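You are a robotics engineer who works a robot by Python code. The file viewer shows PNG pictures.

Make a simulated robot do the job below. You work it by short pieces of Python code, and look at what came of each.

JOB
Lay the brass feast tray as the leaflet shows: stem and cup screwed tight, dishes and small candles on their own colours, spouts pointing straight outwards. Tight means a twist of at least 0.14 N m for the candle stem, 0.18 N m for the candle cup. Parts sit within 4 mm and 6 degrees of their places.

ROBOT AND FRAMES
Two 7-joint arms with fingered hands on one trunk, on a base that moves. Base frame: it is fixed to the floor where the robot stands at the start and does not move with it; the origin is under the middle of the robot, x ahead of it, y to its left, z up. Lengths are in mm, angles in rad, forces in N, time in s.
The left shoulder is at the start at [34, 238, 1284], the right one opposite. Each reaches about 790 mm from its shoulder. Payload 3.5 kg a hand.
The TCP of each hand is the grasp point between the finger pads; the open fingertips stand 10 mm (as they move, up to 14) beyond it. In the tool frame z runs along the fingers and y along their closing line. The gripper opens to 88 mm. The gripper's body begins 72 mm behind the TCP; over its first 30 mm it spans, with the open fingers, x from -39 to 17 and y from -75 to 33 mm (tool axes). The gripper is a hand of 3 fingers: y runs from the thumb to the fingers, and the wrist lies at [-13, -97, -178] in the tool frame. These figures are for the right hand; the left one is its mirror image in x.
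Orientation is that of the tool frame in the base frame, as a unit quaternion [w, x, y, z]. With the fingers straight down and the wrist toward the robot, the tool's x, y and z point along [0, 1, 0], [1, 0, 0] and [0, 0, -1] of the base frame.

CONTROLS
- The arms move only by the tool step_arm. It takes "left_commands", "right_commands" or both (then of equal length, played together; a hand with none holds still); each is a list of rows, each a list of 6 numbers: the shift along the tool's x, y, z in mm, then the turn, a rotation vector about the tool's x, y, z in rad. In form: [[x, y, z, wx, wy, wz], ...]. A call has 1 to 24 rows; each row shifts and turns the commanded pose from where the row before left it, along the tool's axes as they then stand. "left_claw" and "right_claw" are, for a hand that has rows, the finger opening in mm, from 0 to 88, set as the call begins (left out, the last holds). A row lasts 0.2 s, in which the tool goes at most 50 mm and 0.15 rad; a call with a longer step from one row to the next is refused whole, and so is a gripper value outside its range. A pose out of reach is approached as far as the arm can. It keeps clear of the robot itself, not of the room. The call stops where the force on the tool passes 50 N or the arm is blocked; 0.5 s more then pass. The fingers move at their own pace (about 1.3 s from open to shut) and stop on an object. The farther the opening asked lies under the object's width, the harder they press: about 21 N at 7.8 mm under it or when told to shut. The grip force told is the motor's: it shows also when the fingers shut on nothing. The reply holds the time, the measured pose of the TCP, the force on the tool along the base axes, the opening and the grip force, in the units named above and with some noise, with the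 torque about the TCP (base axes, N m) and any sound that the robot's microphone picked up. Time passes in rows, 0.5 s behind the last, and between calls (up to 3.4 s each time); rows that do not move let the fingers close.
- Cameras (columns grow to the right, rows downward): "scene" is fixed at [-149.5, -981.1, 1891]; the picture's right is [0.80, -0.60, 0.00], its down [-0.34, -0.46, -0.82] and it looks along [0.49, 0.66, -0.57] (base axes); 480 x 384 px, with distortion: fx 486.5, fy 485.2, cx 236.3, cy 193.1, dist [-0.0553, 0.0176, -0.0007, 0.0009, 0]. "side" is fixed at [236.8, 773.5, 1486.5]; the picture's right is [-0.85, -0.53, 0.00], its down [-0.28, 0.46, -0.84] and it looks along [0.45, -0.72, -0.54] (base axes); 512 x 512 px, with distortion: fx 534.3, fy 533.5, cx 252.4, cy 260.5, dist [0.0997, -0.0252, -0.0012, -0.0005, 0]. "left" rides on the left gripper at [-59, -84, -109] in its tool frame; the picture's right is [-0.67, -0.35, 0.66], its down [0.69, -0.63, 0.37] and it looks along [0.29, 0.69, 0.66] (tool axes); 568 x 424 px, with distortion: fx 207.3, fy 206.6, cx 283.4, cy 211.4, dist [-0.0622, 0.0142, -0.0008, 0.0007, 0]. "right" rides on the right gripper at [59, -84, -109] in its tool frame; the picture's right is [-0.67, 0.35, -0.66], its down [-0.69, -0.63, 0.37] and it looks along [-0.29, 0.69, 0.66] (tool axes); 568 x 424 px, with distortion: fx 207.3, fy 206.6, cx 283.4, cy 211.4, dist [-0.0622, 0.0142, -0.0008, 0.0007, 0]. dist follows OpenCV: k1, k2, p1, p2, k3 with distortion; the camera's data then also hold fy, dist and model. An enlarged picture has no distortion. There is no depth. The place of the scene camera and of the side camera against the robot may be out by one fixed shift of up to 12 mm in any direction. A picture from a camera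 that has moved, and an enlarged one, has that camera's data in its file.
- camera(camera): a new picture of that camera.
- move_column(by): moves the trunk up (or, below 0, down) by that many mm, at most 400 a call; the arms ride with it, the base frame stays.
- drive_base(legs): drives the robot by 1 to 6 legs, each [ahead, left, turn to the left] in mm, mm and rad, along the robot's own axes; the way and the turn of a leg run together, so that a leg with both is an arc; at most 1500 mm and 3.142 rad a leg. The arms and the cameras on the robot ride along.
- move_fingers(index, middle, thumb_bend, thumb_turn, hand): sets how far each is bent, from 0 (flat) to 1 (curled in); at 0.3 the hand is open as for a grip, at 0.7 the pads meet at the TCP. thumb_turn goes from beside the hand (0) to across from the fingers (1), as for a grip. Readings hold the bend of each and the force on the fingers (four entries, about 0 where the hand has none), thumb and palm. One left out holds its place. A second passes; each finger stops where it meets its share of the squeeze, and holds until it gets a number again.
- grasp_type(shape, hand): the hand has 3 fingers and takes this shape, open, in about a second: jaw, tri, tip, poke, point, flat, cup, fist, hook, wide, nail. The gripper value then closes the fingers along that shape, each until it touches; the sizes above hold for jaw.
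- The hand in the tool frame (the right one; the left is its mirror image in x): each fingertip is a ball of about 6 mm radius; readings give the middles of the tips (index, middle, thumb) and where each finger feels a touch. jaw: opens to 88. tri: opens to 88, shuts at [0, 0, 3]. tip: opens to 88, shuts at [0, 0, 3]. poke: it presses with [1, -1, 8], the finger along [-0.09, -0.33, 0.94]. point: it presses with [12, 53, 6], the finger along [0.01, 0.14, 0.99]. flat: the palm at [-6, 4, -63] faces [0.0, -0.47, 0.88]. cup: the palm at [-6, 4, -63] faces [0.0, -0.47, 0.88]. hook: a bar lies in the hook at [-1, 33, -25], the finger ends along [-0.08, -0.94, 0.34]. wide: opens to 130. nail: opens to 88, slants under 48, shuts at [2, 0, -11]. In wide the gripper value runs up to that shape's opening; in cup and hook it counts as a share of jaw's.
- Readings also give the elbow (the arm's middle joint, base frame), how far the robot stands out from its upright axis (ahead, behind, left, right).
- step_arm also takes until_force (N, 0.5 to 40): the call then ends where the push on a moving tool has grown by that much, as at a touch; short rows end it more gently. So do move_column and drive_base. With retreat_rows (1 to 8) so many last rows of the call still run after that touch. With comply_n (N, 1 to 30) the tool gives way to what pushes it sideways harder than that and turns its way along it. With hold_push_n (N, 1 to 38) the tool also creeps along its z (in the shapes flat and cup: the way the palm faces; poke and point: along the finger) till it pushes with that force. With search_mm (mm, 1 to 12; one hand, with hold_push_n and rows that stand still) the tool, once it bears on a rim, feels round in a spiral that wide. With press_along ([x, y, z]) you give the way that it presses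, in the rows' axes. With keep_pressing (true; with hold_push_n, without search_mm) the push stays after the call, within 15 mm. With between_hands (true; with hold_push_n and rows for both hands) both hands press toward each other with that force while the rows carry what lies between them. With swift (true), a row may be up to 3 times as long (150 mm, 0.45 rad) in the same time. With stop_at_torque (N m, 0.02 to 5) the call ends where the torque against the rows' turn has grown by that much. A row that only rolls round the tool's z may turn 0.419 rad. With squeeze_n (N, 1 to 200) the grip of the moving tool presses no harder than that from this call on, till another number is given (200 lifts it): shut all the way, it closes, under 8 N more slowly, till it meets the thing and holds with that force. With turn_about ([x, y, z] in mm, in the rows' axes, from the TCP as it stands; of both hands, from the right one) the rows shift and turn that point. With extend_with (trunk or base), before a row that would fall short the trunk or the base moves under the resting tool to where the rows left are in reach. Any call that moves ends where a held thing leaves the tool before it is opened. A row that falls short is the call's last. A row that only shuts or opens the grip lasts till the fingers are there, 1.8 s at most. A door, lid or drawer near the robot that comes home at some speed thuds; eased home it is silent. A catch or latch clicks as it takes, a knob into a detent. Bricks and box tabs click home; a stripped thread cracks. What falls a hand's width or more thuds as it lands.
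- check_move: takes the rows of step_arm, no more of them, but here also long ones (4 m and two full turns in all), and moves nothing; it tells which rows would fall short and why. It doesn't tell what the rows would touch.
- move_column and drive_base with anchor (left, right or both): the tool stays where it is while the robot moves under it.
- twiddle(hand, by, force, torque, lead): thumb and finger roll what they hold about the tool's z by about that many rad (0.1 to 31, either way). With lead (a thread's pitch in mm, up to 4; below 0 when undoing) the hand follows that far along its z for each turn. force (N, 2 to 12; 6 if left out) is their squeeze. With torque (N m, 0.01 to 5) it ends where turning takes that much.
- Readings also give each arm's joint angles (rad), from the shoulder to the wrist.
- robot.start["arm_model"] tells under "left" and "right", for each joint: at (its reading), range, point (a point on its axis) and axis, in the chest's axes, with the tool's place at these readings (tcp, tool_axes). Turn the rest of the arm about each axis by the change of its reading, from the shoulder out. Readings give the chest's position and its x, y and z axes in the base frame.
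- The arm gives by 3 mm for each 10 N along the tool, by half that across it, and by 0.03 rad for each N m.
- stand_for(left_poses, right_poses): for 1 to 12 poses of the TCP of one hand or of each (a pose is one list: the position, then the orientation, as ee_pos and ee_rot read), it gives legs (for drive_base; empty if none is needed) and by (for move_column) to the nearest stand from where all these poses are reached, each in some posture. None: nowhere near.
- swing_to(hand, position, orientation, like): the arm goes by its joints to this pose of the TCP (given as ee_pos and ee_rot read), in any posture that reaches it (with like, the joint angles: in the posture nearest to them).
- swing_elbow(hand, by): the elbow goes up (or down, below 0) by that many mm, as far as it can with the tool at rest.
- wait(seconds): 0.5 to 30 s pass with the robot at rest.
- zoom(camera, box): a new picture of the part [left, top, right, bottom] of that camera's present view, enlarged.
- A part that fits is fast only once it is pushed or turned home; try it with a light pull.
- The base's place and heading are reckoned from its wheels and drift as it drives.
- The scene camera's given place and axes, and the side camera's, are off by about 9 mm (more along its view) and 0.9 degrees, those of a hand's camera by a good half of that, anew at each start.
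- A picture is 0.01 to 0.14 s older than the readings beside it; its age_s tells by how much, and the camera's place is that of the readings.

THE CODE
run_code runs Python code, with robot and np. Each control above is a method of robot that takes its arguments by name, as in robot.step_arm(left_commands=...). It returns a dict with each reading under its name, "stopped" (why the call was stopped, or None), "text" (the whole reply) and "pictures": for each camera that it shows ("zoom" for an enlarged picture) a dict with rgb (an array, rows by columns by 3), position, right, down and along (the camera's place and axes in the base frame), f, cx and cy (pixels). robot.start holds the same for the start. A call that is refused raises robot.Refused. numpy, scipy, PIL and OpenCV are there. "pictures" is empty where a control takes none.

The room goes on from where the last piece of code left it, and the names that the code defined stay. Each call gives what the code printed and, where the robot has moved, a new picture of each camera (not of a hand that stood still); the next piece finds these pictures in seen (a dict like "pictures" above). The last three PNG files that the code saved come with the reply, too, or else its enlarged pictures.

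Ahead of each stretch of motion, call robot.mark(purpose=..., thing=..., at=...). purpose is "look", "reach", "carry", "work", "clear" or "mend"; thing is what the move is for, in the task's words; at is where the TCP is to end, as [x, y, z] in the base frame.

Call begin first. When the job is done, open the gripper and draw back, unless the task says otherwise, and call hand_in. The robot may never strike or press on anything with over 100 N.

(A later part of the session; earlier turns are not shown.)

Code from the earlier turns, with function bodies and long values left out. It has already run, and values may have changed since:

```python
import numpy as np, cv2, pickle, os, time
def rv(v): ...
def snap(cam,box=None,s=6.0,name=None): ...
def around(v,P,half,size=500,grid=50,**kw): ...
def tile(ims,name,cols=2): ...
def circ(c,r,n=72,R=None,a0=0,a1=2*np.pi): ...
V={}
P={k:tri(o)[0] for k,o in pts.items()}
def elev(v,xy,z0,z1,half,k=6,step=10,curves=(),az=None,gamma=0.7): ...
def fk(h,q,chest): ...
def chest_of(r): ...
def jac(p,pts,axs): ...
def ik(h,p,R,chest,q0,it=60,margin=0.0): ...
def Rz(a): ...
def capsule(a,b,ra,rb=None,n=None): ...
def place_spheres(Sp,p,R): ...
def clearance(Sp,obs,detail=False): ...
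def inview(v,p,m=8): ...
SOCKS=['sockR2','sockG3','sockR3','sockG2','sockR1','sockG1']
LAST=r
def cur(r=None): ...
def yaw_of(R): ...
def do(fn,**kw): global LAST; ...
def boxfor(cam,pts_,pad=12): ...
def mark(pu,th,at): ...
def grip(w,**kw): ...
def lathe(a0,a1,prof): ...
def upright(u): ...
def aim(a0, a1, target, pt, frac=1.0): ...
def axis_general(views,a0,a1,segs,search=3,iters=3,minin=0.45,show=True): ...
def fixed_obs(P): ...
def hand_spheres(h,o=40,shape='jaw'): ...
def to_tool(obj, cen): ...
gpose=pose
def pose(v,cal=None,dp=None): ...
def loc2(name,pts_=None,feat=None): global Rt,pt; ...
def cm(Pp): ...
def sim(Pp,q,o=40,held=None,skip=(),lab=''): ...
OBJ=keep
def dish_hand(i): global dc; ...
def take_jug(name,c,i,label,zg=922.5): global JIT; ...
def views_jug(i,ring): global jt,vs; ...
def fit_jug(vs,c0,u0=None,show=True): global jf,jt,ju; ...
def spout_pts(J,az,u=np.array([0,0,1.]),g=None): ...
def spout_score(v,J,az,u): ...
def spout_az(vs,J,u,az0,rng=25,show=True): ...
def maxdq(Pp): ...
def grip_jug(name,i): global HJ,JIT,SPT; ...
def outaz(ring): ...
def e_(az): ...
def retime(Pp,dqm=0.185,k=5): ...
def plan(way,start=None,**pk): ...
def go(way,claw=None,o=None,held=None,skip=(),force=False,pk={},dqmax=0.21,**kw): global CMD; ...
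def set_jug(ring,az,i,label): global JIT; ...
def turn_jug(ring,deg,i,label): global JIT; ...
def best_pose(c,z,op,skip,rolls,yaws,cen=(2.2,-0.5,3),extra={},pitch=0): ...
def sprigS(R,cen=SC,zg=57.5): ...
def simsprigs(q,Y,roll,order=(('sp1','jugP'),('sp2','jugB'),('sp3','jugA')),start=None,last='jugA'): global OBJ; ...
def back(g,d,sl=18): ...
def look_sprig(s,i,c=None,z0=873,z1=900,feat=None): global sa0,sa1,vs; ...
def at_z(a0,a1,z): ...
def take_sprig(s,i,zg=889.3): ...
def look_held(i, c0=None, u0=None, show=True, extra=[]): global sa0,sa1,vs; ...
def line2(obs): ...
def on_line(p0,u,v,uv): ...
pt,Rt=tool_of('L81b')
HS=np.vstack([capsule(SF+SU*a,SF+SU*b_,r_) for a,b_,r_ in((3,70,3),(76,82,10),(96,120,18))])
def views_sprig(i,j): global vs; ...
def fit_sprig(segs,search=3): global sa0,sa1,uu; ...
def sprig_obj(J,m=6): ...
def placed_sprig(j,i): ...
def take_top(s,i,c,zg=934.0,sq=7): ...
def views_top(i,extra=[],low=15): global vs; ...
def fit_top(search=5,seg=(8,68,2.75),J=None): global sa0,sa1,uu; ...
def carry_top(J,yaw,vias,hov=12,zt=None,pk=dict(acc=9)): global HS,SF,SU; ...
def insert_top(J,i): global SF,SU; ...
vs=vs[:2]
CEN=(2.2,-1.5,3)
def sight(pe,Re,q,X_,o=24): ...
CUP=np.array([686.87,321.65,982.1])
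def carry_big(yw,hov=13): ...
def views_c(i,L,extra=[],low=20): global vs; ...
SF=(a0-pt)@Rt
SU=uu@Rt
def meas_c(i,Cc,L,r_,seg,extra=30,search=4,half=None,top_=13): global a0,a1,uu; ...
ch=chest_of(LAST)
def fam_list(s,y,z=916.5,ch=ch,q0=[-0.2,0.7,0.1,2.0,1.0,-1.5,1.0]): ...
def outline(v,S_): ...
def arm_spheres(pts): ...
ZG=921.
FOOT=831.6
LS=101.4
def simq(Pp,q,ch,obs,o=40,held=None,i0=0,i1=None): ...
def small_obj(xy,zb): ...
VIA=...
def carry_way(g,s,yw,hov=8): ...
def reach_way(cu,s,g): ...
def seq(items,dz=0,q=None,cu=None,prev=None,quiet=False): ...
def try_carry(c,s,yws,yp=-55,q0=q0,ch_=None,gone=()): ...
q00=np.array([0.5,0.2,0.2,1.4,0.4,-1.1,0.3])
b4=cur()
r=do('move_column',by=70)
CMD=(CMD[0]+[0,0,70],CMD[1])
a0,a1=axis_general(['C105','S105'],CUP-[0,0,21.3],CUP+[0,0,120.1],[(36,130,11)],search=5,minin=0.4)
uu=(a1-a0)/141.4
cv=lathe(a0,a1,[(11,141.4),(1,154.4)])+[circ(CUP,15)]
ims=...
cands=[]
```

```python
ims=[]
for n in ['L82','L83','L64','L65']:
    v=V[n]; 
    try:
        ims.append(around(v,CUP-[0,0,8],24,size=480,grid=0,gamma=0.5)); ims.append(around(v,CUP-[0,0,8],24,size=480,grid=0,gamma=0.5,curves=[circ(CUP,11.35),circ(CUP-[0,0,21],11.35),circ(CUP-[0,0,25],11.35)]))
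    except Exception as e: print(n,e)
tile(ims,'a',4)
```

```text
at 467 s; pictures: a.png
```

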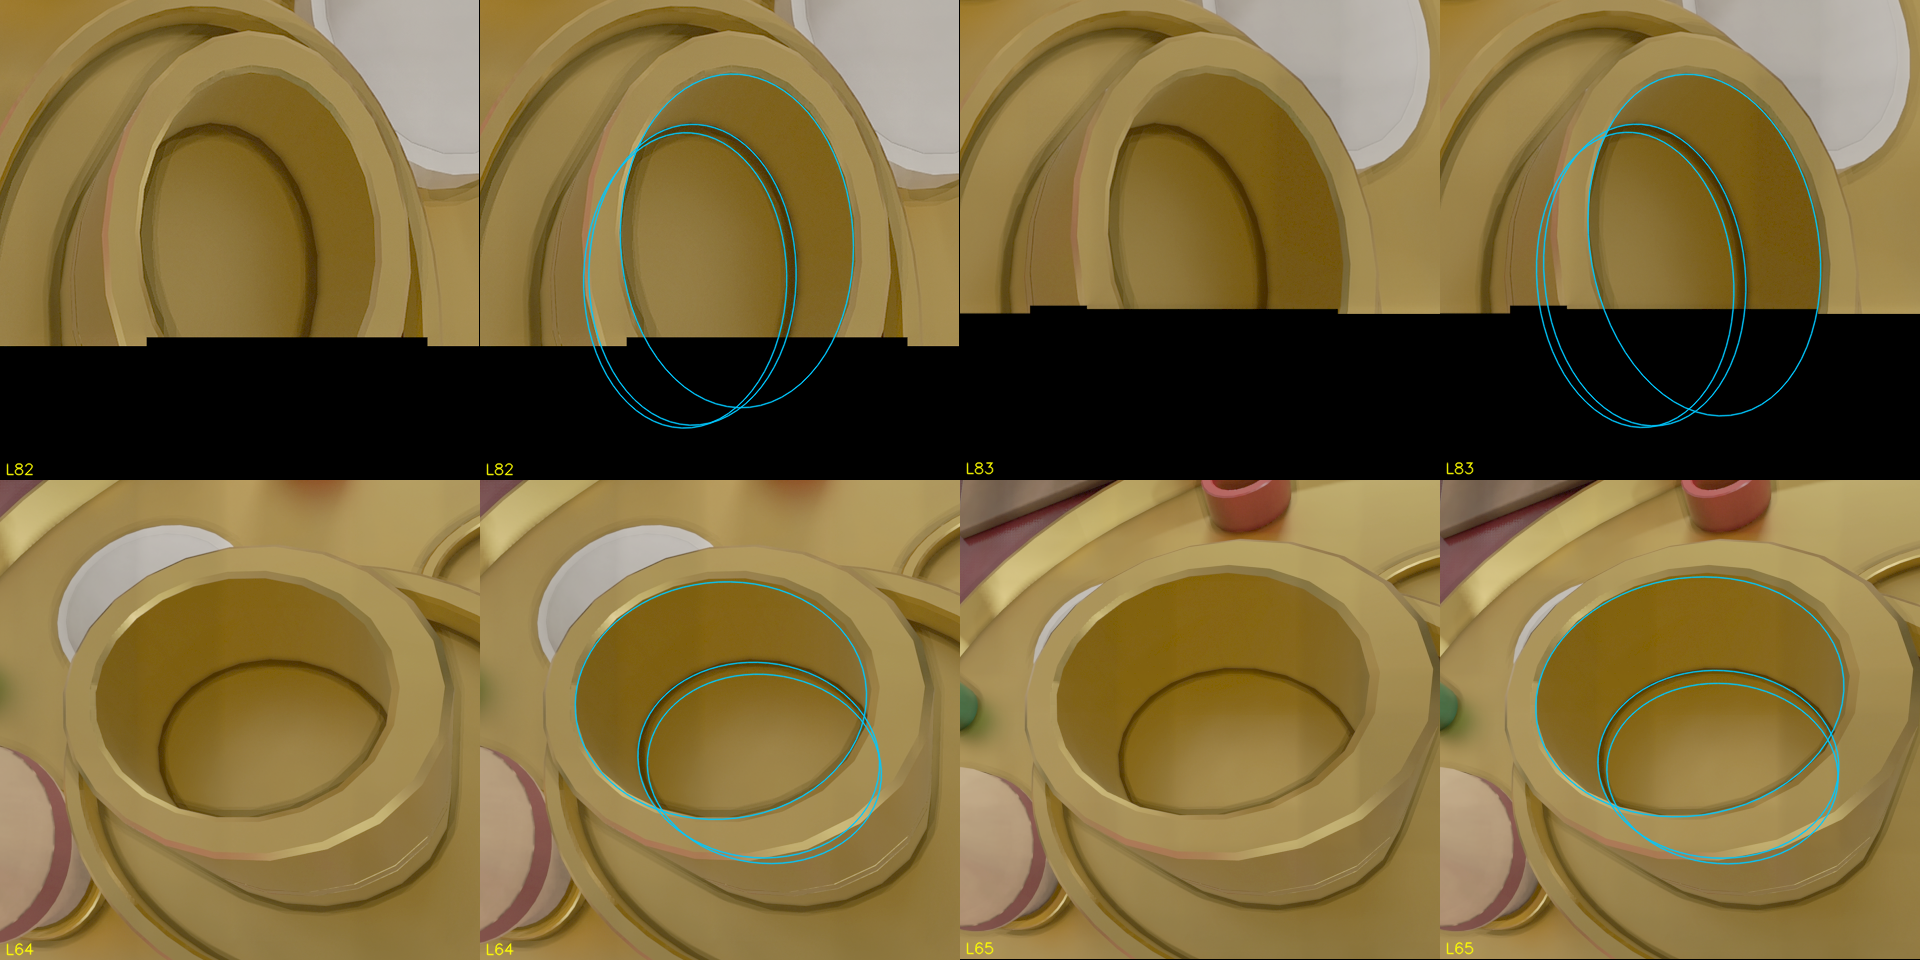

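```python
def swing_q(q,dz,ch,pR=None):
    a,Ra,pts_,axs=fk('left',q,ch); p,R=pR or (a,Ra); z0=pts_[3][2]; q=np.array(q,float)
    for i in range(400):
        a,Ra,pts_,axs=fk('left',q,ch)
        if (pts_[3][2]-z0-dz)*np.sign(dz)>=0: break
        N=np.linalg.svd(jac(a,pts_,axs))[2][-1]; zz=fk('left',q+N*0.01,ch)[2][3][2]-pts_[3][2]
        if abs(zz)<0.02: break
        q2,ok=ik('left',p,R,ch,q+N*0.02*np.sign(zz*dz),it=10,margin=0.05); q=q2
    return q
ch=chest_of(LAST); qn=np.array(LAST['left_joint angles'])
VIA['sockG3']=([[650,200,1140],[635,400,1140]],1135); VIA['sockR3']=([[535,250,1000]],985); VIA['sockG1']=([],1000)
IT=[('c6',-55,'sockG1',50),('c5',-55,'sockR2',-45),('c4',-55,'sockG3',-45),('c3',-55,'sockR3',-62),('c2',-55,'sockG2',-62),('c1',-55,'sockR1',30)]
for dz in (0,-120,-170):
    q1=swing_q(qn,dz,ch) if dz else qn; print('=== swing',dz,np.round(q1,2),np.round(fk('left',q1,ch)[2][3])); seq(IT,0,q=q1)
```

```text
=== swing 0 [-0.95  1.08  0.94  2.03  1.65 -1.22  0.4 ] [ 351.  503. 1297.]
  reach c6 -55 n16 ok1 h:16/c5/16 a:118/bigP/10 lim(0.21, 1) q6>0.82 dq0.48 elb[ 545  129 1181] q[ 0.8  0.6 -0.7  0.9  1.1 -0.8  0.4]
  carry sockG1 50 n22 ok1 h:15/c5/0 a:31/bigP/22 c:26/sockG1/19 lim(0.73, 7) q6>0.82 dq0.20 elb[ 519  334 1189] q[ 0.2  1.  -0.3  1.2  0.9 -1.6  2.2]
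  reach c5 -55 n19 ok1 h:16/c4/19 a:40/bigP/0 lim(0.73, 7) q6>0.91 dq0.16 elb[ 543  155 1170] q[ 0.7  0.6 -0.8  1.2  0.9 -0.9  0.6]
  carry sockR2 -45 n28 ok1 h:15/c4/0 a:64/pot/28 c:17/sjugP/18 lim(0.4, 4) q6>0.57 dq0.40 elb[ 511  367 1211] q[ 0.1  1.1  0.1  0.4  2.3 -1.1 -1.1]
  reach c4 -55 n23 ok0 h:16/c3/23 a:90/pot/0 lim(0.0, 1) q6>0.02 dq0.40 elb[ 556  217 1480] q[-1.2  2.6  0.5  1.9  2.9  0.1 -0.6]
  carry sockG3 -45 n30 ok0 h:15/c3/0 a:160/sjugB/30 c:12/sjugA/15 lim(0.0, 1) q6>0.01 dq0.39 elb[ 363  482 1365] q[ 1.9  2.6 -2.6  1.5  2.3 -0.7 -0.9]
  reach c3 -55 n24 ok0 h:16/c2/24 a:164/sjugB/0 lim(0.0, 2) q6>0.05 dq0.49 elb[ 556  217 1480] q[-1.2  2.6  0.5  1.9  2.9  0.1 -0.6]
  carry sockR3 -62 n23 ok0 h:15/c2/0 a:95/sjugB/23 c:26/sockR3/20 lim(0.0, 1) q6>0.12 dq0.45 elb[ 470  450 1377] q[-0.8  1.7 -0.8  1.6  0.8  0.7  0. ]
  reach c2 -55 n18 ok0 h:16/c1/18 a:113/sjugB/0 lim(0.0, 5) q6>0.52 dq1.02 elb[ 550    9 1366] q[ 1.6  0.5 -2.6  1.6  2.9  0.7 -0.5]
  carry sockG2 -62 n19 ok0 h:15/c1/0 a:86/sjugB/19 c:26/sockG2/16 lim(0.0, 3) q6>0.37 dq0.28 elb[ 553  362 1382] q[ 1.1  1.7 -2.6  2.   1.6  0.8 -0.6]
  reach c1 -55 n15 ok0 h:16/psockG2/0 a:104/sjugB/0 lim(0.0, 3) q6>0.33 dq0.48 elb[ 538   -7 1367] q[ 1.6  0.4 -2.6  1.7  2.9  0.8 -0.6]
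  carry sockR1 30 n19 ok0 h:24/sjugA/19 a:64/sjugA/19 c:26/sockR1/16 lim(0.0, 3) q6>0.84 dq1.86 elb[ 463  381 1167] q[-0.1  1.  -0.3  1.9  2.8  1.8 -1.9]
=== swing -120 [-0.49  0.79  1.    2.05  1.68 -1.83  0.45] [ 369.  445. 1175.]
  reach c6 -55 n16 ok1 h:16/c5/16 a:92/sjugA/9 lim(0.28, 4) q6>0.99 dq0.19 elb[ 514  114 1149] q[ 0.7  0.4 -0.3  0.9  0.9 -1.   0.2]
  carry sockG1 50 n22 ok1 h:15/c5/0 a:24/sjugA/22 c:26/sockG1/19 lim(0.82, 2) q6>0.99 dq0.17 elb[ 472  271 1109] q[ 0.2  0.6  0.3  1.2  0.4 -1.7  1.8]
  reach c5 -55 n19 ok1 h:16/c4/19 a:39/sjugA/0 lim(0.8, 4) q6>1.08 dq0.14 elb[ 501  141 1128] q[ 0.6  0.4 -0.4  1.2  0.8 -1.1  0.4]
  carry sockR2 -45 n28 ok1 h:15/c4/0 a:56/sjugB/28 c:17/sjugP/18 lim(0.41, 4) q6>1.08 dq0.22 elb[ 510  352 1193] q[ 0.1  1.   0.7  0.4  1.6 -1.3 -1. ]
  reach c4 -55 n23 ok1 h:16/c3/23 a:75/sjugB/0 lim(0.63, 4) q6>1.15 dq0.15 elb[ 490  161 1115] q[ 0.5  0.4 -0.4  1.3  0.7 -1.2  0.6]
  carry sockG3 -45 n30 ok1 h:15/c3/0 a:83/pot/30 c:12/sjugA/15 lim(0.3, 4) q6>1.15 dq0.16 elb[ 376  415 1143] q[-0.4  0.7  1.   1.   1.8 -1.5 -0.9]
  reach c3 -55 n24 ok1 h:16/c2/24 a:98/sjugA/19 lim(0.27, 4) q6>1.20 dq0.19 elb[ 490  177 1112] q[ 0.4  0.5 -0.6  1.5  0.7 -1.2  0.8]
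  carry sockR3 -62 n23 ok1 h:15/c2/0 a:95/sjugB/23 c:26/sockR3/20 lim(0.0, 1) q6>0.47 dq0.44 elb[ 273  492 1235] q[-1.   0.8  0.5  1.6  2.1 -1.  -1.1]
  reach c2 -55 n18 ok1 h:16/c1/18 a:111/sjugA/13 lim(0.0, 1) q6>0.71 dq0.30 elb[ 462  182 1092] q[ 0.4  0.4 -0.6  1.6  0.6 -1.3  0.9]
  carry sockG2 -62 n19 ok1 h:15/c1/0 a:86/sjugB/19 c:26/sockG2/16 lim(0.08, 1) q6>0.30 dq0.19 elb[ 378  494 1290] q[-0.9  1.2  0.   2.   1.4 -0.3 -0.4]
  reach c1 -55 n15 ok1 h:16/psockG2/0 a:104/sjugB/0 lim(0.04, 1) q6>0.31 dq0.34 elb[ 458  188 1090] q[ 0.3  0.4 -0.7  1.7  0.6 -1.4  1. ]
  carry sockR1 30 n19 ok1 h:24/sjugA/19 a:67/sjugA/19 c:26/sockR1/16 lim(0.37, 4) q6>1.38 dq0.12 elb[ 384  329 1085] q[-0.2  0.5  0.1  1.8  0.5 -1.8  1.9]
=== swing -170 [-0.24  0.65  1.09  2.06  1.72 -2.2   0.5 ] [ 394.  388. 1127.]
  reach c6 -55 n16 ok1 h:16/c5/16 a:98/sjugA/8 lim(0.26, 4) q6>1.06 dq0.20 elb[ 495   99 1137] q[ 0.7  0.3 -0.1  0.9  0.7 -1.1  0.1]
  carry sockG1 50 n22 ok1 h:15/c5/0 a:21/sjugA/22 c:26/sockG1/19 lim(0.71, 2) q6>1.06 dq0.15 elb[ 460  225 1092] q[ 0.3  0.4  0.6  1.2  0.1 -1.6  1.6]
  reach c5 -55 n19 ok1 h:16/c4/19 a:36/sjugA/0 lim(0.68, 2) q6>1.16 dq0.12 elb[ 472  121 1110] q[ 0.5  0.3 -0.1  1.2  0.7 -1.2  0.3]
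  carry sockR2 -45 n28 ok1 h:15/c4/0 a:53/sjugB/28 c:17/sjugP/18 lim(0.41, 4) q6>1.16 dq0.22 elb[ 513  342 1187] q[ 0.2  0.9  1.   0.4  1.4 -1.4 -1. ]
  reach c4 -55 n23 ok1 h:16/c3/23 a:65/bigP/0 lim(0.63, 2) q6>1.25 dq0.15 elb[ 444  134 1089] q[ 0.4  0.2 -0.1  1.3  0.6 -1.3  0.4]
  carry sockG3 -45 n30 ok1 h:15/c3/0 a:78/sjugB/30 c:12/sjugA/15 lim(0.28, 4) q6>1.25 dq0.17 elb[ 410  358 1112] q[-0.1  0.6  1.4  1.   1.4 -1.9 -0.9]
  reach c3 -55 n24 ok1 h:16/c2/24 a:92/sjugB/0 lim(0.25, 4) q6>1.33 dq0.19 elb[ 410  140 1072] q[ 0.3  0.2 -0.2  1.5  0.6 -1.3  0.4]
  carry sockR3 -62 n23 ok1 h:15/c2/0 a:95/sjugB/23 c:26/sockR3/20 lim(0.19, 4) q6>1.33 dq0.14 elb[ 247  433 1147] q[-0.7  0.5  0.8  1.6  1.9 -1.5 -0.9]
  reach c2 -55 n18 ok1 h:16/c1/18 a:113/sjugB/0 lim(0.15, 4) q6>1.38 dq0.16 elb[ 396  156 1064] q[ 0.3  0.2 -0.3  1.6  0.5 -1.4  0.6]
  carry sockG2 -62 n19 ok1 h:15/c1/0 a:86/sjugB/19 c:26/sockG2/16 lim(0.23, 4) q6>1.22 dq0.13 elb[ 252  425 1138] q[-0.7  0.5  0.5  2.   1.5 -1.2 -0.5]
  reach c1 -55 n15 ok1 h:16/psockG2/0 a:104/sjugB/0 lim(0.17, 4) q6>1.25 dq0.18 elb[ 387  170 1059] q[ 0.2  0.2 -0.4  1.7  0.5 -1.4  0.7]
  carry sockR1 30 n19 ok1 h:24/sjugA/19 a:72/sjugA/19 c:26/sockR1/16 lim(0.37, 4) q6>1.42 dq0.11 elb[ 337  249 1050] q[-0.1  0.2  0.4  1.9  0.2 -1.7  1.4]
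at 467 s; pictures: none, as the robot has not moved
```

```python
g6=gpose(P['c6'],ZG,-55,CEN); OFF=np.array([4.0,0.4,-2.2])
mark('reach','small green candle',g6[0]+OFF)
b4=cur(); r=do('swing_elbow',hand='left',by=-165); print(cur()[0]-b4[0])
gg=(g6[0]+OFF,g6[1])
way=[(np.array([672,240,1150.]),None,50),(gg[0]+[0,0,85],gg[1],(80,40)),(gg[0]+[0,0,22],gg[1],0)]
Pp=plan(way); q=sim(Pp,LAST['left_joint angles'],44,skip=('c6',)); print(maxdq(Pp)); print([np.round(p[0]) for p in Pp]); cm(Pp)
try_carry('c6','sockG1',(50,56,62),q0=q,ch_=chest_of(LAST))
```

```text
t 468.5 stop: None | p [ 686.9  315.9 1141.9] yaw -30.2 zaxis [  22.2    49.63 -998.52] | F [-0.4, 0.6, -0.1] T [0.0, -0.03, 0.01] | open 53.6 grip 0.0 [0.0, 0.1, 0.0, 0.0, 0.0, 0.1]
   tips [[-4.9, 32.6, 3.2], [9.5, 32.5, 3.2], [0.1, -34.8, 3.6]] elbow [391.9, 389.5, 1129.1] q [-0.26, 0.663, 1.082, 2.054, 1.717, -2.169, 0.497] chest [99.9, 56.4, 1344.4]
[-1.5  0.2  1.1]
         n18 ok=1 {'hand': (21, 'c5', 18), 'arm': (95, 'sjugA', 9), 'held': (999,)} lim (0.32, 4) |q6|>1.14 dq 0.17 elb [ 496.   99. 1137.] [ 0.7  0.3 -0.   1.   0.7 -1.1  0.1]
0.17139605629329968
[array([ 691.,  316., 1144.]), array([ 689.,  307., 1144.]), array([ 684.,  288., 1146.]), array([ 678.,  256., 1146.]), array([ 677.,  217., 1141.]), array([ 683.,  179., 1130.]), array([ 689.,  142., 1117.]), array([ 696.,  105., 1105.]), array([ 703.,   67., 1092.]), array([ 709.,   30., 1080.]), array([ 716.,   -7., 1067.]), array([ 723.,  -44., 1055.]), array([ 729.,  -82., 1042.]), array([ 736., -119., 1030.]), array([ 742., -154., 1013.]), array([ 747., -180.,  990.]), array([ 748., -187.,  966.]), array([ 748., -187.,  950.]), array([ 748., -187.,  944.])]
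every row is in reach
sockG1 50 n19 ok1 h:22/sjugP/17 a:21/sjugA/19 c:26/sockG1/16 lim(0.71, 2) q6>1.27 dq0.14 elb[ 459  220 1091] q[ 0.3  0.4  0.6  1.2  0.1 -1.6  1.5]
sockG1 56 n20 ok1 h:22/sjugP/18 a:25/sjugA/20 c:25/sockG1/17 lim(0.69, 2) q6>1.26 dq0.14 elb[ 466  209 1094] q[ 0.3  0.4  0.7  1.2  0.  -1.7  1.6]
sockG1 62 n20 ok1 h:22/sjugP/17 a:31/sjugA/20 c:26/sockG1/17 lim(0.67, 2) q6>1.28 dq0.16 elb[ 473  198 1099] q[ 0.4  0.4  0.7  1.1 -0.  -1.7  1.7]
at 468 s; pictures: scene, side
```

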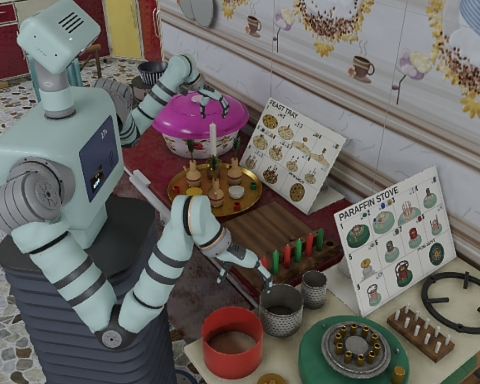

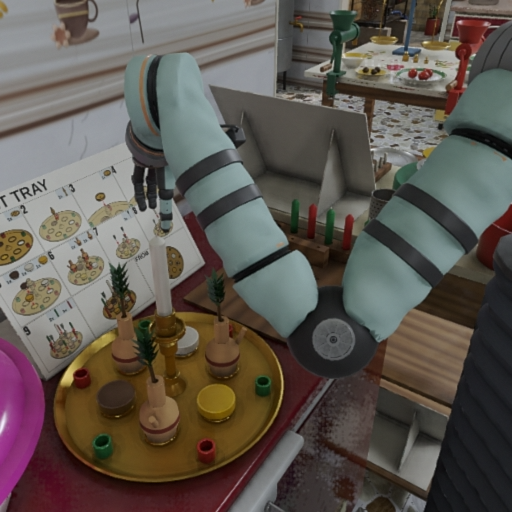

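```python
mark('reach','small green candle',gg[0]); r=go(way,claw=44,skip=('c6',))
def look_small(c,i,seg=(35,95)):
    global a0,a1,uu,vs
    xy=P[c][:2]; loc2('L%d'%i,pts_=[[*xy,856],[*xy,946]],feat=SOCKS)
    snap('scene',boxfor('scene',[[*xy,850],[*xy,950]],pad=14),name='C%d'%i); vs=['L%d'%i,'C%d'%i]
    a0,a1=axis_general(vs,np.r_[xy,FOOT],np.r_[xy,FOOT+LS],[(seg[0],seg[1],9)],search=4,minin=0.3); uu=(a1-a0)/LS
    print('axis at grip height in tool',(at_z(a0,a1,ZG)-pt)@Rt,'foot in tool',(a0-pt)@Rt,'lean %.2f'%np.degrees(np.arccos(uu[2])))
    cv=lathe(a0,a1,[(9,24),(9,LS),(1,LS+13)])
    tile([around(v,a0+uu*70,60,size=500,grid=0,curves=cv) for v in vs],'a',2)
look_small('c6',106)
```

```text
rows 18 ik True {'hand': (21.4, 'c5', 'row18', 20), 'arm': (95.1, 'sjugA', 'row9', 14), 'held': (999,)} end elbow [ 496.14   98.53 1137.41] q [ 0.65  0.31 -0.02  0.97  0.75 -1.14  0.11]
   max dq 0.17
t 473.2 stop: None | p [ 744.5 -187.2  942.1] yaw -54.8 zaxis [   3.81    1.21 -999.99] | F [-0.2, 0.3, 0.1] T [-0.02, 0.01, 0.01] | open 44.0 grip 0.2 [0.0, 0.1, 0.0, 0.1, 0.0, 0.0]
   tips [[-4.7, 27.7, 3.3], [9.4, 27.1, 3.2], [-1.0, -29.1, 1.5]] elbow [494.5, 103.4, 1130.2] q [0.62, 0.311, -0.033, 1.033, 0.744, -1.168, 0.152] chest [101.4, 54.6, 1343.2]
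   !! left joints allow a turn about the tool's z of: [0.698, -1.396]
   err [-3.6  -0.25 -1.7 ] [ 1.2  -3.82  2.9 ]
   (no features) tool [ 745.02 -187.74  942.67] cmd-tool [3.08 0.79 1.13]
   L106 (35, 95, 9) off [0.01 0.01] dr -0.07 inl 0.98 
   C106 (35, 95, 9) off [ 0.   -0.02] dr 0.06 inl 0.83 
   axis [ 744.96 -184.64  831.6 ] [ 744.73 -184.62  933.  ] dir [  -2.28    0.22 1000.  ]
axis at grip height in tool [ 1.48 -2.72 21.67] foot in tool [  1.2   -2.69 111.07] lean 0.13
at 473 s; pictures: scene, left, side, a.png
```

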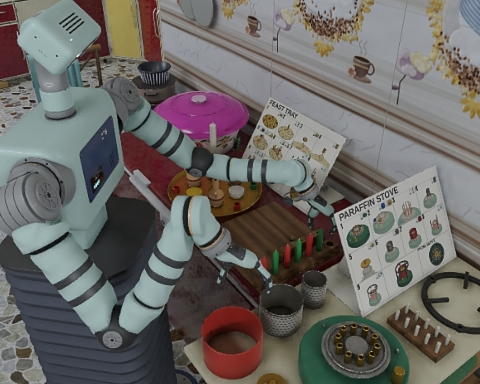

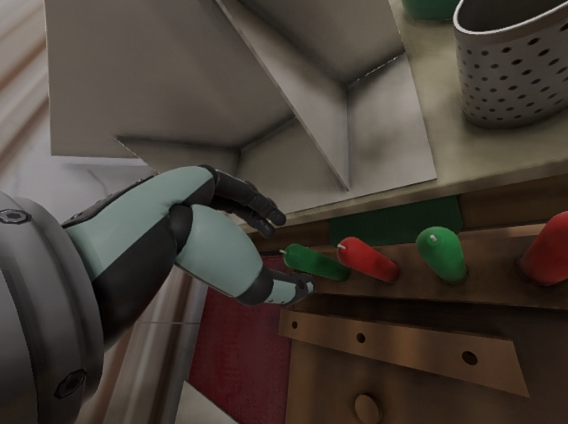

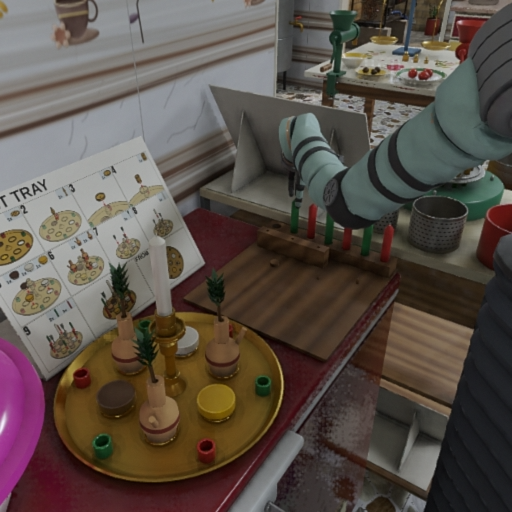

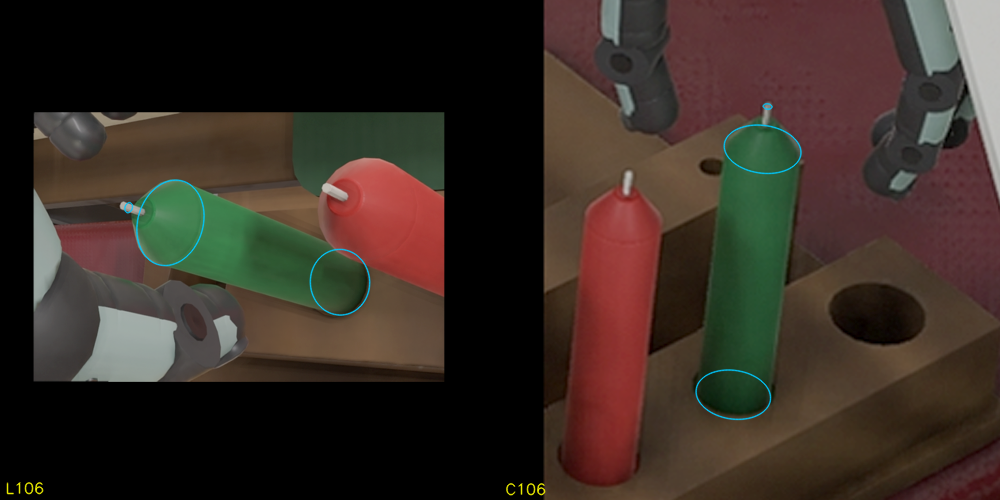

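```python
CEN=(2.4,-2.2,3)
d=to_tool(at_z(a0,a1,ZG),CEN); print(d)
r=go([(CMD[0]+d,CMD[1],0)],pk=dict(acc=8),skip=('c6',)); r=grip(0,squeeze_n=12)
look_small('c6',107,seg=(32,72))
```

```text
[ -0.97  -0.08 -18.68]
rows 3 ik True {'hand': (18.5, 'c5', 'row3', 15), 'arm': (134.5, 'c5', 'row3', 0), 'held': (999,)} end elbow [ 496.11   97.46 1134.67] q [ 0.65  0.31 -0.04  0.92  0.74 -1.08  0.09]
   max dq 0.04
t 474.3 stop: None | p [ 742.4 -187.3  922.6] yaw -54.8 zaxis [   3.81    1.21 -999.99] | F [-0.3, -0.4, -0.1] T [-0.06, -0.05, 0.01] | open 44.0 grip 0.0 [0.1, 0.1, 0.0, 0.1, 0.0, 0.0]
   tips [[-4.7, 27.7, 3.3], [9.4, 27.1, 3.2], [-1.0, -29.1, 1.5]] elbow [492.1, 100.5, 1129.6] q [0.62, 0.304, -0.045, 0.972, 0.73, -1.093, 0.113] chest [101.3, 54.7, 1343.2]
   !! left joints allow a turn about the tool's z of: [0.524, -1.396]
   err [-4.73 -0.28 -2.52] [ 1.2  -3.82  2.9 ]
t 476.2 stop: None | p [ 742.5 -187.2  922.7] yaw -54.8 zaxis [   3.81    1.21 -999.99] | F [-0.2, -0.3, 0.7] T [-0.04, -0.02, 0.0] | open 10.0 grip 8.6 [3.0, 3.7, 0.0, 0.1, 6.7, 0.1]
   tips [[-5.3, 7.7, 3.3], [10.1, 10.3, 4.3], [-1.4, -14.5, 2.3]] elbow [492.1, 100.5, 1129.6] q [0.62, 0.304, -0.045, 0.972, 0.73, -1.093, 0.113] chest [101.3, 54.6, 1343.2]
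    left_mean force: [0.03, -0.07, 0.18]
    left_touch: [[-3.5, 3.8, 2.7], [8.0, 5.6, 3.9], [0.6, -9.4, 1.5]]
   !! left joints allow a turn about the tool's z of: [0.524, -1.396]
   (no features) tool [ 743.45 -187.35  922.94] cmd-tool [3.68 0.33 2.18]
   L107 (32, 72, 9) off [0.02 0.  ] dr 0.01 inl 0.71 
   C107 (32, 72, 9) off [ 0.01 -0.03] dr 0.08 inl 0.85 
   axis [ 744.82 -184.44  831.59] [ 744.39 -183.3   932.99] dir [ -4.26  11.23 999.93]
axis at grip height in tool [ 3.06 -2.64  1.95] foot in tool [ 2.46 -1.69 91.36] lean 0.69
at 476 s; pictures: scene, left, side, a.png
```

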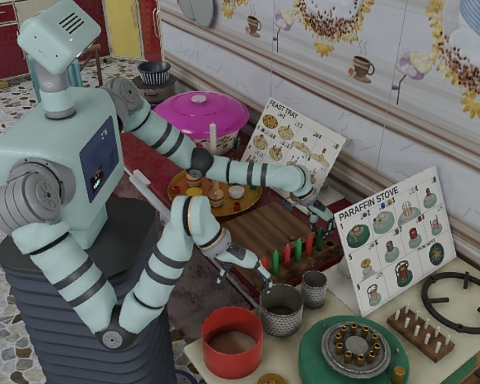

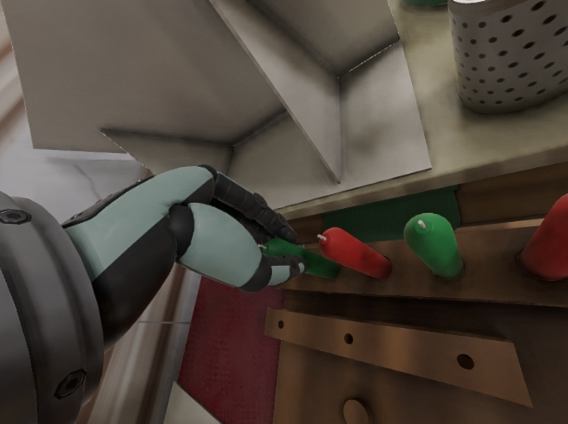

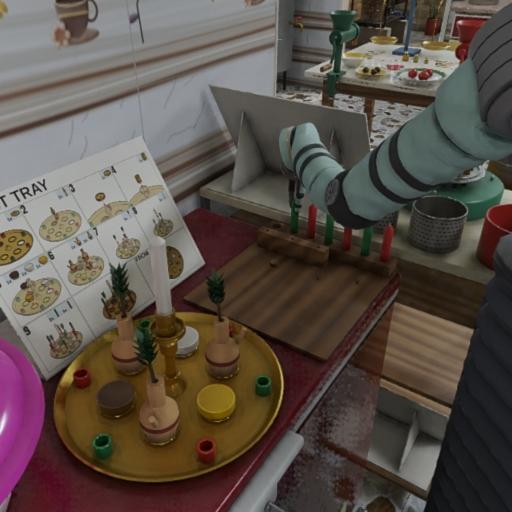

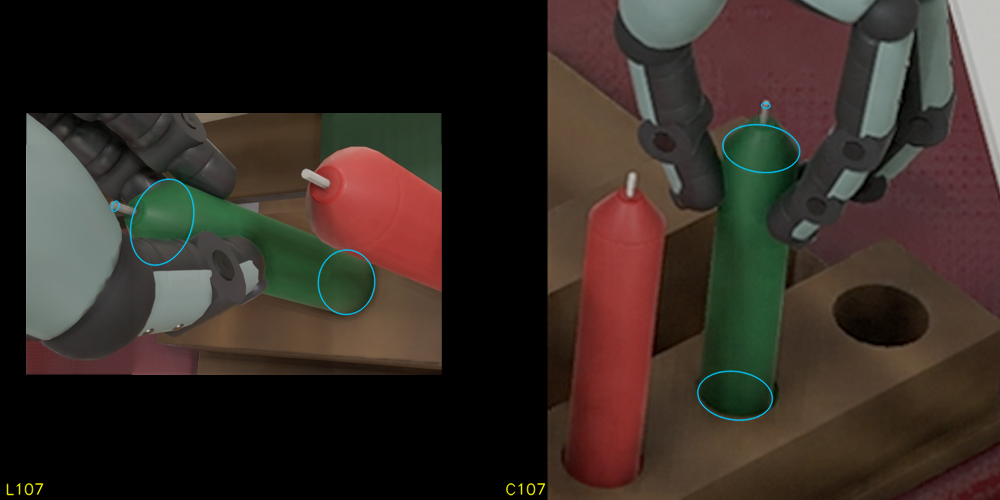

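```python
def carry_small(c,s,yw,vias,zs,hov=10,pk=dict(acc=9,vmax=38),off=(3.6,0.2,1.0),lift=70):
    global SF,SU,HS
    SF=(a0-pt)@Rt; SU=uu@Rt; HS=capsule(SF+SU*9,SF+SU*(LS-4),9)
    R1=upright(uu)@CMD[1]; R1=Rz(np.radians(yw-yaw_of(R1)))@R1; p1=P[s]+[0,0,hov]-R1@SF+np.array(off)
    way=[(CMD[0]+[0,0,lift],CMD[1],(lift-36,50))]+[(np.array(v,float),None,80) for v in vias]+[(np.r_[p1[:2],zs],R1,(45,min(60,(zs-p1[2])*0.6))),(p1,R1,0)]
    Pp=plan(way,**pk); ch=chest_of(LAST); o2={k:v for k,v in {**fixed_obs(P),**OBJ}.items() if k!=c}
    q,t=simq(Pp,LAST['left_joint angles'],ch,o2,22,HS,4,len(Pp)-2); print(t,'maxdq %.2f'%maxdq(Pp)); print(simq(Pp[4:],ik('left',*Pp[4],ch,np.array(LAST['left_joint angles']))[0],ch,o2,22)[1])
    print('  seated:',simq([(p1,R1),(p1-[0,0,hov+22],R1)],q,ch,o2,44)[1]); print('  sight',sight(p1,R1,q,P[s]),sight(p1,R1,q,P[s]+[0,0,50])); cm(Pp)
    print([tuple(int(x) for x in p[0]) for p in Pp])
    return way,p1
way,p1=carry_small('c6','sockG1',60,[[800,90,1005]],1000)
```

```text
n22 ok1 h:18/c5/0 a:42/sjugA/22 c:29/sockG1/20 lim(0.71, 2) q6>1.08 dq0.15 elb[ 478  200 1101] q[ 0.4  0.4  0.7  1.2  0.1 -1.8  1.7] maxdq 0.15
n18 ok1 h:23/sjugP/17 a:42/sjugA/18 lim(0.71, 2) q6>1.39 dq0.13 elb[ 478  200 1101] q[ 0.4  0.4  0.7  1.2  0.1 -1.8  1.7]
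  seated: n1 ok1 h:23/sjugP/0 a:28/sjugA/1 lim(0.8, 2) q6>1.70 dq0.11 elb[ 477  205 1100] q[ 0.3  0.4  0.7  1.1  0.1 -1.7  1.7]
  sight [69, 69] [29, 34]
every row is in reach
[(747, -187, 925), (747, -187, 932), (747, -187, 948), (747, -185, 973), (751, -162, 992), (757, -135, 996), (762, -107, 997), (767, -79, 998), (772, -52, 999), (778, -24, 1000), (783, 3, 1001), (788, 31, 1002), (793, 58, 1003), (798, 86, 1003), (802, 114, 1003), (806, 142, 1003), (810, 170, 1002), (814, 198, 1001), (817, 223, 998), (819, 242, 986), (820, 247, 968), (820, 247, 955), (820, 247, 950)]
at 476 s; pictures: scene, side
```

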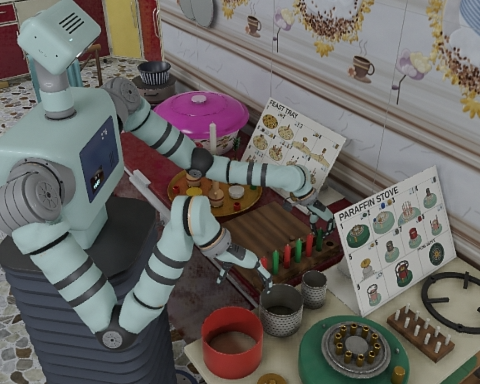

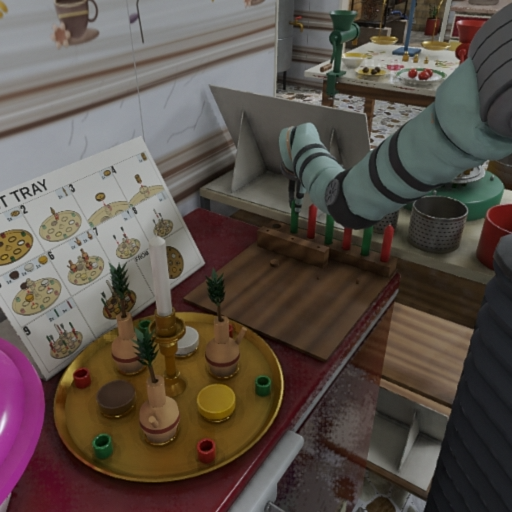

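```python
def meas_s(i,s,seg=(6,72),search=5):
    meas_c(i,P[s],LS,9,seg,extra=22,search=search)
    q=np.array(LAST['left_joint angles']); ch=chest_of(LAST); obs={**fixed_obs(P),**OBJ}
    print('real arm clearance',clearance(arm_spheres(fk('left',q,ch)[2]),obs,True)[:2],'hand',clearance(place_spheres(hand_spheres('left',22),pt,Rt),obs,True)[:2])
OBJ.pop('c6'); mark('carry','small green candle',p1-[0,0,31]); r=go(way,held=HS,skip=('cblock',),pk=dict(acc=9,vmax=38),o=22)
meas_s(108,'sockG1',search=6)
```

```text
rows 22 ik True {'hand': (18.1, 'c5', 'row0', 14), 'arm': (42.3, 'sjugA', 'row22', 9), 'held': (11.0, 'sockG1', 'row22', 0)} end elbow [ 478.07  200.26 1100.53] q [ 0.36  0.4   0.69  1.24  0.08 -1.81  1.68]
   max dq 0.15
t 481.0 stop: None | p [817.4 248.  949.8] yaw 59.7 zaxis [  -6.47   -8.61 -999.94] | F [-0.3, 0.5, 0.1] T [0.02, 0.02, 0.01] | open 9.8 grip 8.7 [3.1, 6.8, 0.0, 0.0, 8.4, 0.0]
   tips [[-4.9, 6.1, 3.0], [9.9, 9.3, 3.8], [0.8, -14.7, 2.2]] elbow [471.5, 194.8, 1096.7] q [0.36, 0.37, 0.735, 1.281, 0.038, -1.803, 1.644] chest [100.9, 54.1, 1343.5]
    left_touch: [[-1.6, 4.0, 2.6], [7.6, 6.1, 4.2], [1.8, -10.4, 2.4]]
   !! left joints allow a turn about the tool's z of: [2.443, -0.873]
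   err [-3.08  0.15 -0.62] [-0.04 -1.94 -4.67]
L108 n,med,max,dp: 3 0.03 0.1 [-0.01 -0.42 -0.52] [ 2.24 -2.71  2.21] ['sockG3', 'sockR3', 'sockG1']
   tool [816.78 248.29 949.57] z [  -4.24   -4.94 -999.98] read-tool [ 0.62 -0.29  0.23] cmd-tool [ 3.7  -0.43  0.85]
   L108 (6, 72, 9) off [ 0.02 -0.02] dr -0.03 inl 0.94 
   C108 (6, 72, 9) off [0.02 0.08] dr -0.28 inl 1.00 
   S108 (6, 72, 9) off [ 0.08 -0.12] dr -0.10 inl 0.79 
   axis [816.03 245.01 858.41] [811.35 249.64 959.6 ] dir [-46.14  45.64 997.89]
foot [816.03 245.01 858.41] in tool [-1.1  -2.63 91.18] lean 3.72 off [ 2.89 -1.63 10.31]
real arm clearance (np.float64(43.69449143847973), 'sjugA') hand (np.float64(21.663245248615354), 'sjugP')
at 481 s; pictures: scene, left, side, a.png
```

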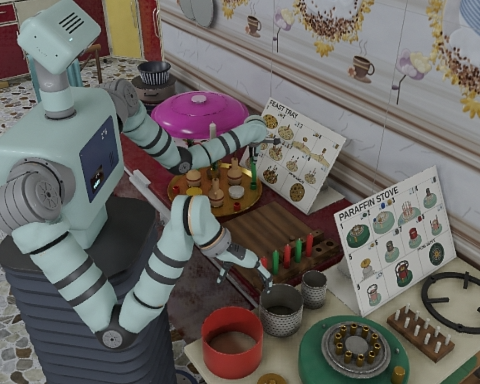

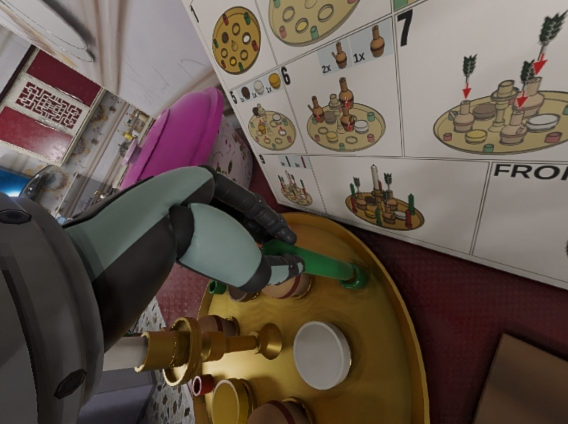

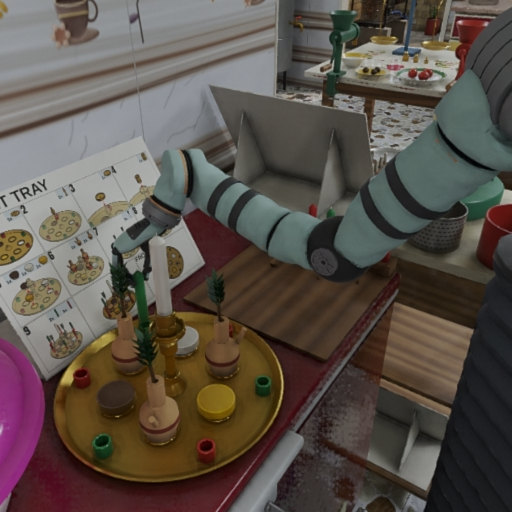

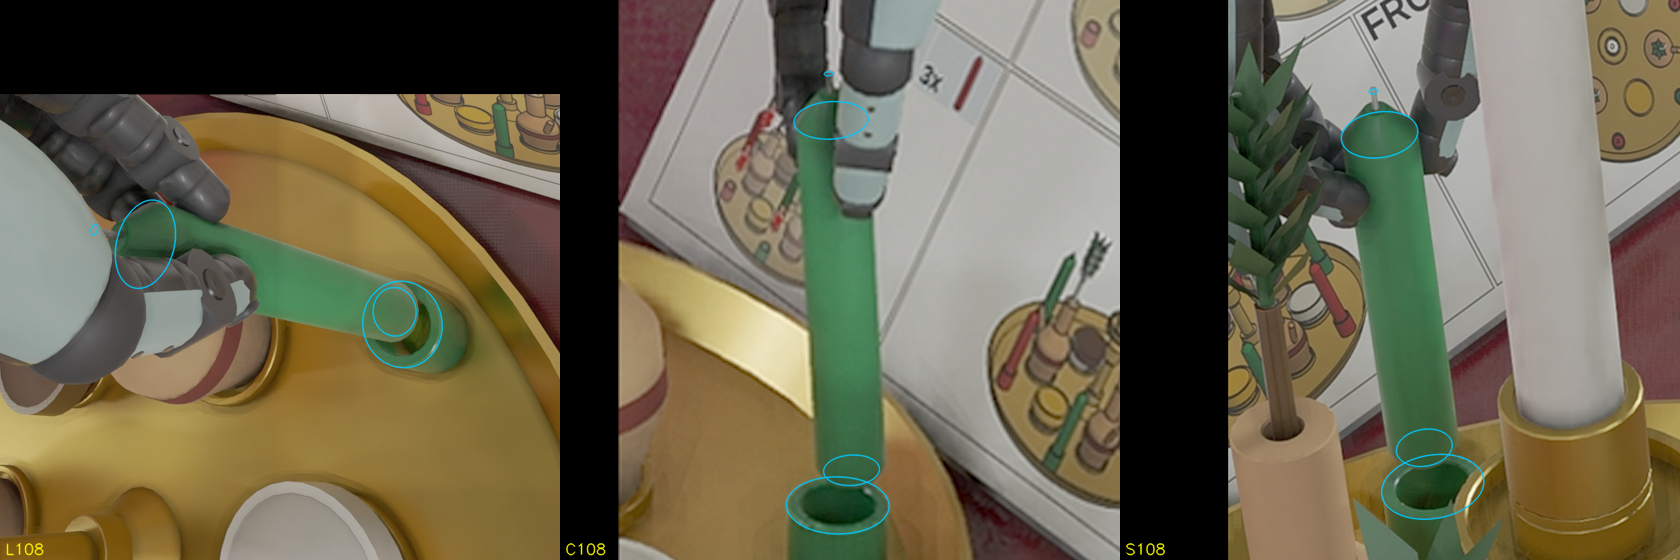

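```python
def align(s,hov=3.0,dry=False):
    global SF,SU
    SF=(a0-pt)@Rt; SU=uu@Rt; p1,R1=aim(a0,a1,P[s]+[0,0,hov],pt); print('move',p1-CMD[0])
    ch=chest_of(LAST); obs={**fixed_obs(P),**OBJ}; o=pt-CMD[0]
    print(simq([(p1+o,R1),(p1+o-[0,0,hov+22],R1)],LAST['left_joint angles'],ch,obs,40)[1])
    if not dry: go([(p1,R1,0)],pk=dict(acc=3,vmax=6,wmax=0.025),o=22)
align('sockG1',dry=True)
```

```text
move [ 1.32 -2.53 -7.39]
n1 ok1 h:29/sjugP/0 a:34/sjugA/1 lim(0.79, 2) q6>1.72 dq0.09 elb[ 483  193 1105] q[ 0.4  0.4  0.7  1.1 -0.  -1.7  1.7]
at 481 s; pictures: none, as the robot has not moved
```

```python
align('sockG1'); meas_s(109,'sockG1',search=4)
```

```text
move [ 1.32 -2.53 -7.39]
n1 ok1 h:29/sjugP/0 a:34/sjugA/1 lim(0.79, 2) q6>1.72 dq0.09 elb[ 483  193 1105] q[ 0.4  0.4  0.7  1.1 -0.  -1.7  1.7]
rows 4 ik True {'hand': (23.4, 'sjugP', 'row0', 100), 'arm': (44.2, 'sjugA', 'row0', 9), 'held': (999,)} end elbow [ 486.45  188.88 1107.24] q [ 0.41  0.4   0.7   1.15 -0.   -1.8   1.67]
   max dq 0.03
t 482.1 stop: None | p [818.5 246.  942.1] yaw 59.9 zaxis [ -50.83   34.35 -998.12] | F [-0.4, 1.1, 0.4] T [0.03, -0.02, -0.02] | open 9.8 grip 7.8 [3.2, 6.7, 0.0, 0.0, 8.4, 0.0]
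   tips [[-4.9, 6.1, 3.0], [9.9, 9.3, 3.8], [0.8, -14.7, 2.2]] elbow [480.7, 188.3, 1103.8] q [0.389, 0.386, 0.714, 1.201, 0.003, -1.81, 1.656] chest [100.9, 54.2, 1343.5]
    left_touch: [[-2.5, 4.1, 3.4], [7.2, 6.0, 4.2], [1.8, -8.7, 2.1]]
   !! left joints allow a turn about the tool's z of: [2.443, -0.698]
   err [-3.31  0.68 -0.93] [-2.75 -3.65 -1.2 ]
L109 n,med,max,dp: 2 0.02 0.0 [-0.58  0.71 -0.1 ] [ 1.11 -0.81  0.69] ['sockG3', 'sockR3']
   tool [818.16 246.64 941.8 ] z [ -50.14   34.99 -998.13] read-tool [ 0.34 -0.64  0.3 ] cmd-tool [ 3.64 -1.32  1.23]
   L109 (6, 72, 9) off [ 0.01 -0.01] dr -0.03 inl 0.96 
   C109 (6, 72, 9) off [-0.07  0.21] dr -0.35 inl 0.92 X
   S109 (6, 72, 9) off [ 0.02 -0.  ] dr -0.09 inl 0.77 
   axis [813.56 246.51 850.72] [812.94 247.9  952.11] dir [ -6.09  13.75 999.89]
foot [813.56 246.51 850.72] in tool [-1.63 -2.9  91.14] lean 0.86 off [ 0.41 -0.13  2.62]
real arm clearance (np.float64(44.401423201270376), 'sjugA') hand (np.float64(27.993949289479986), 'sjugP')
at 482 s; pictures: scene, left, side, a.png
```

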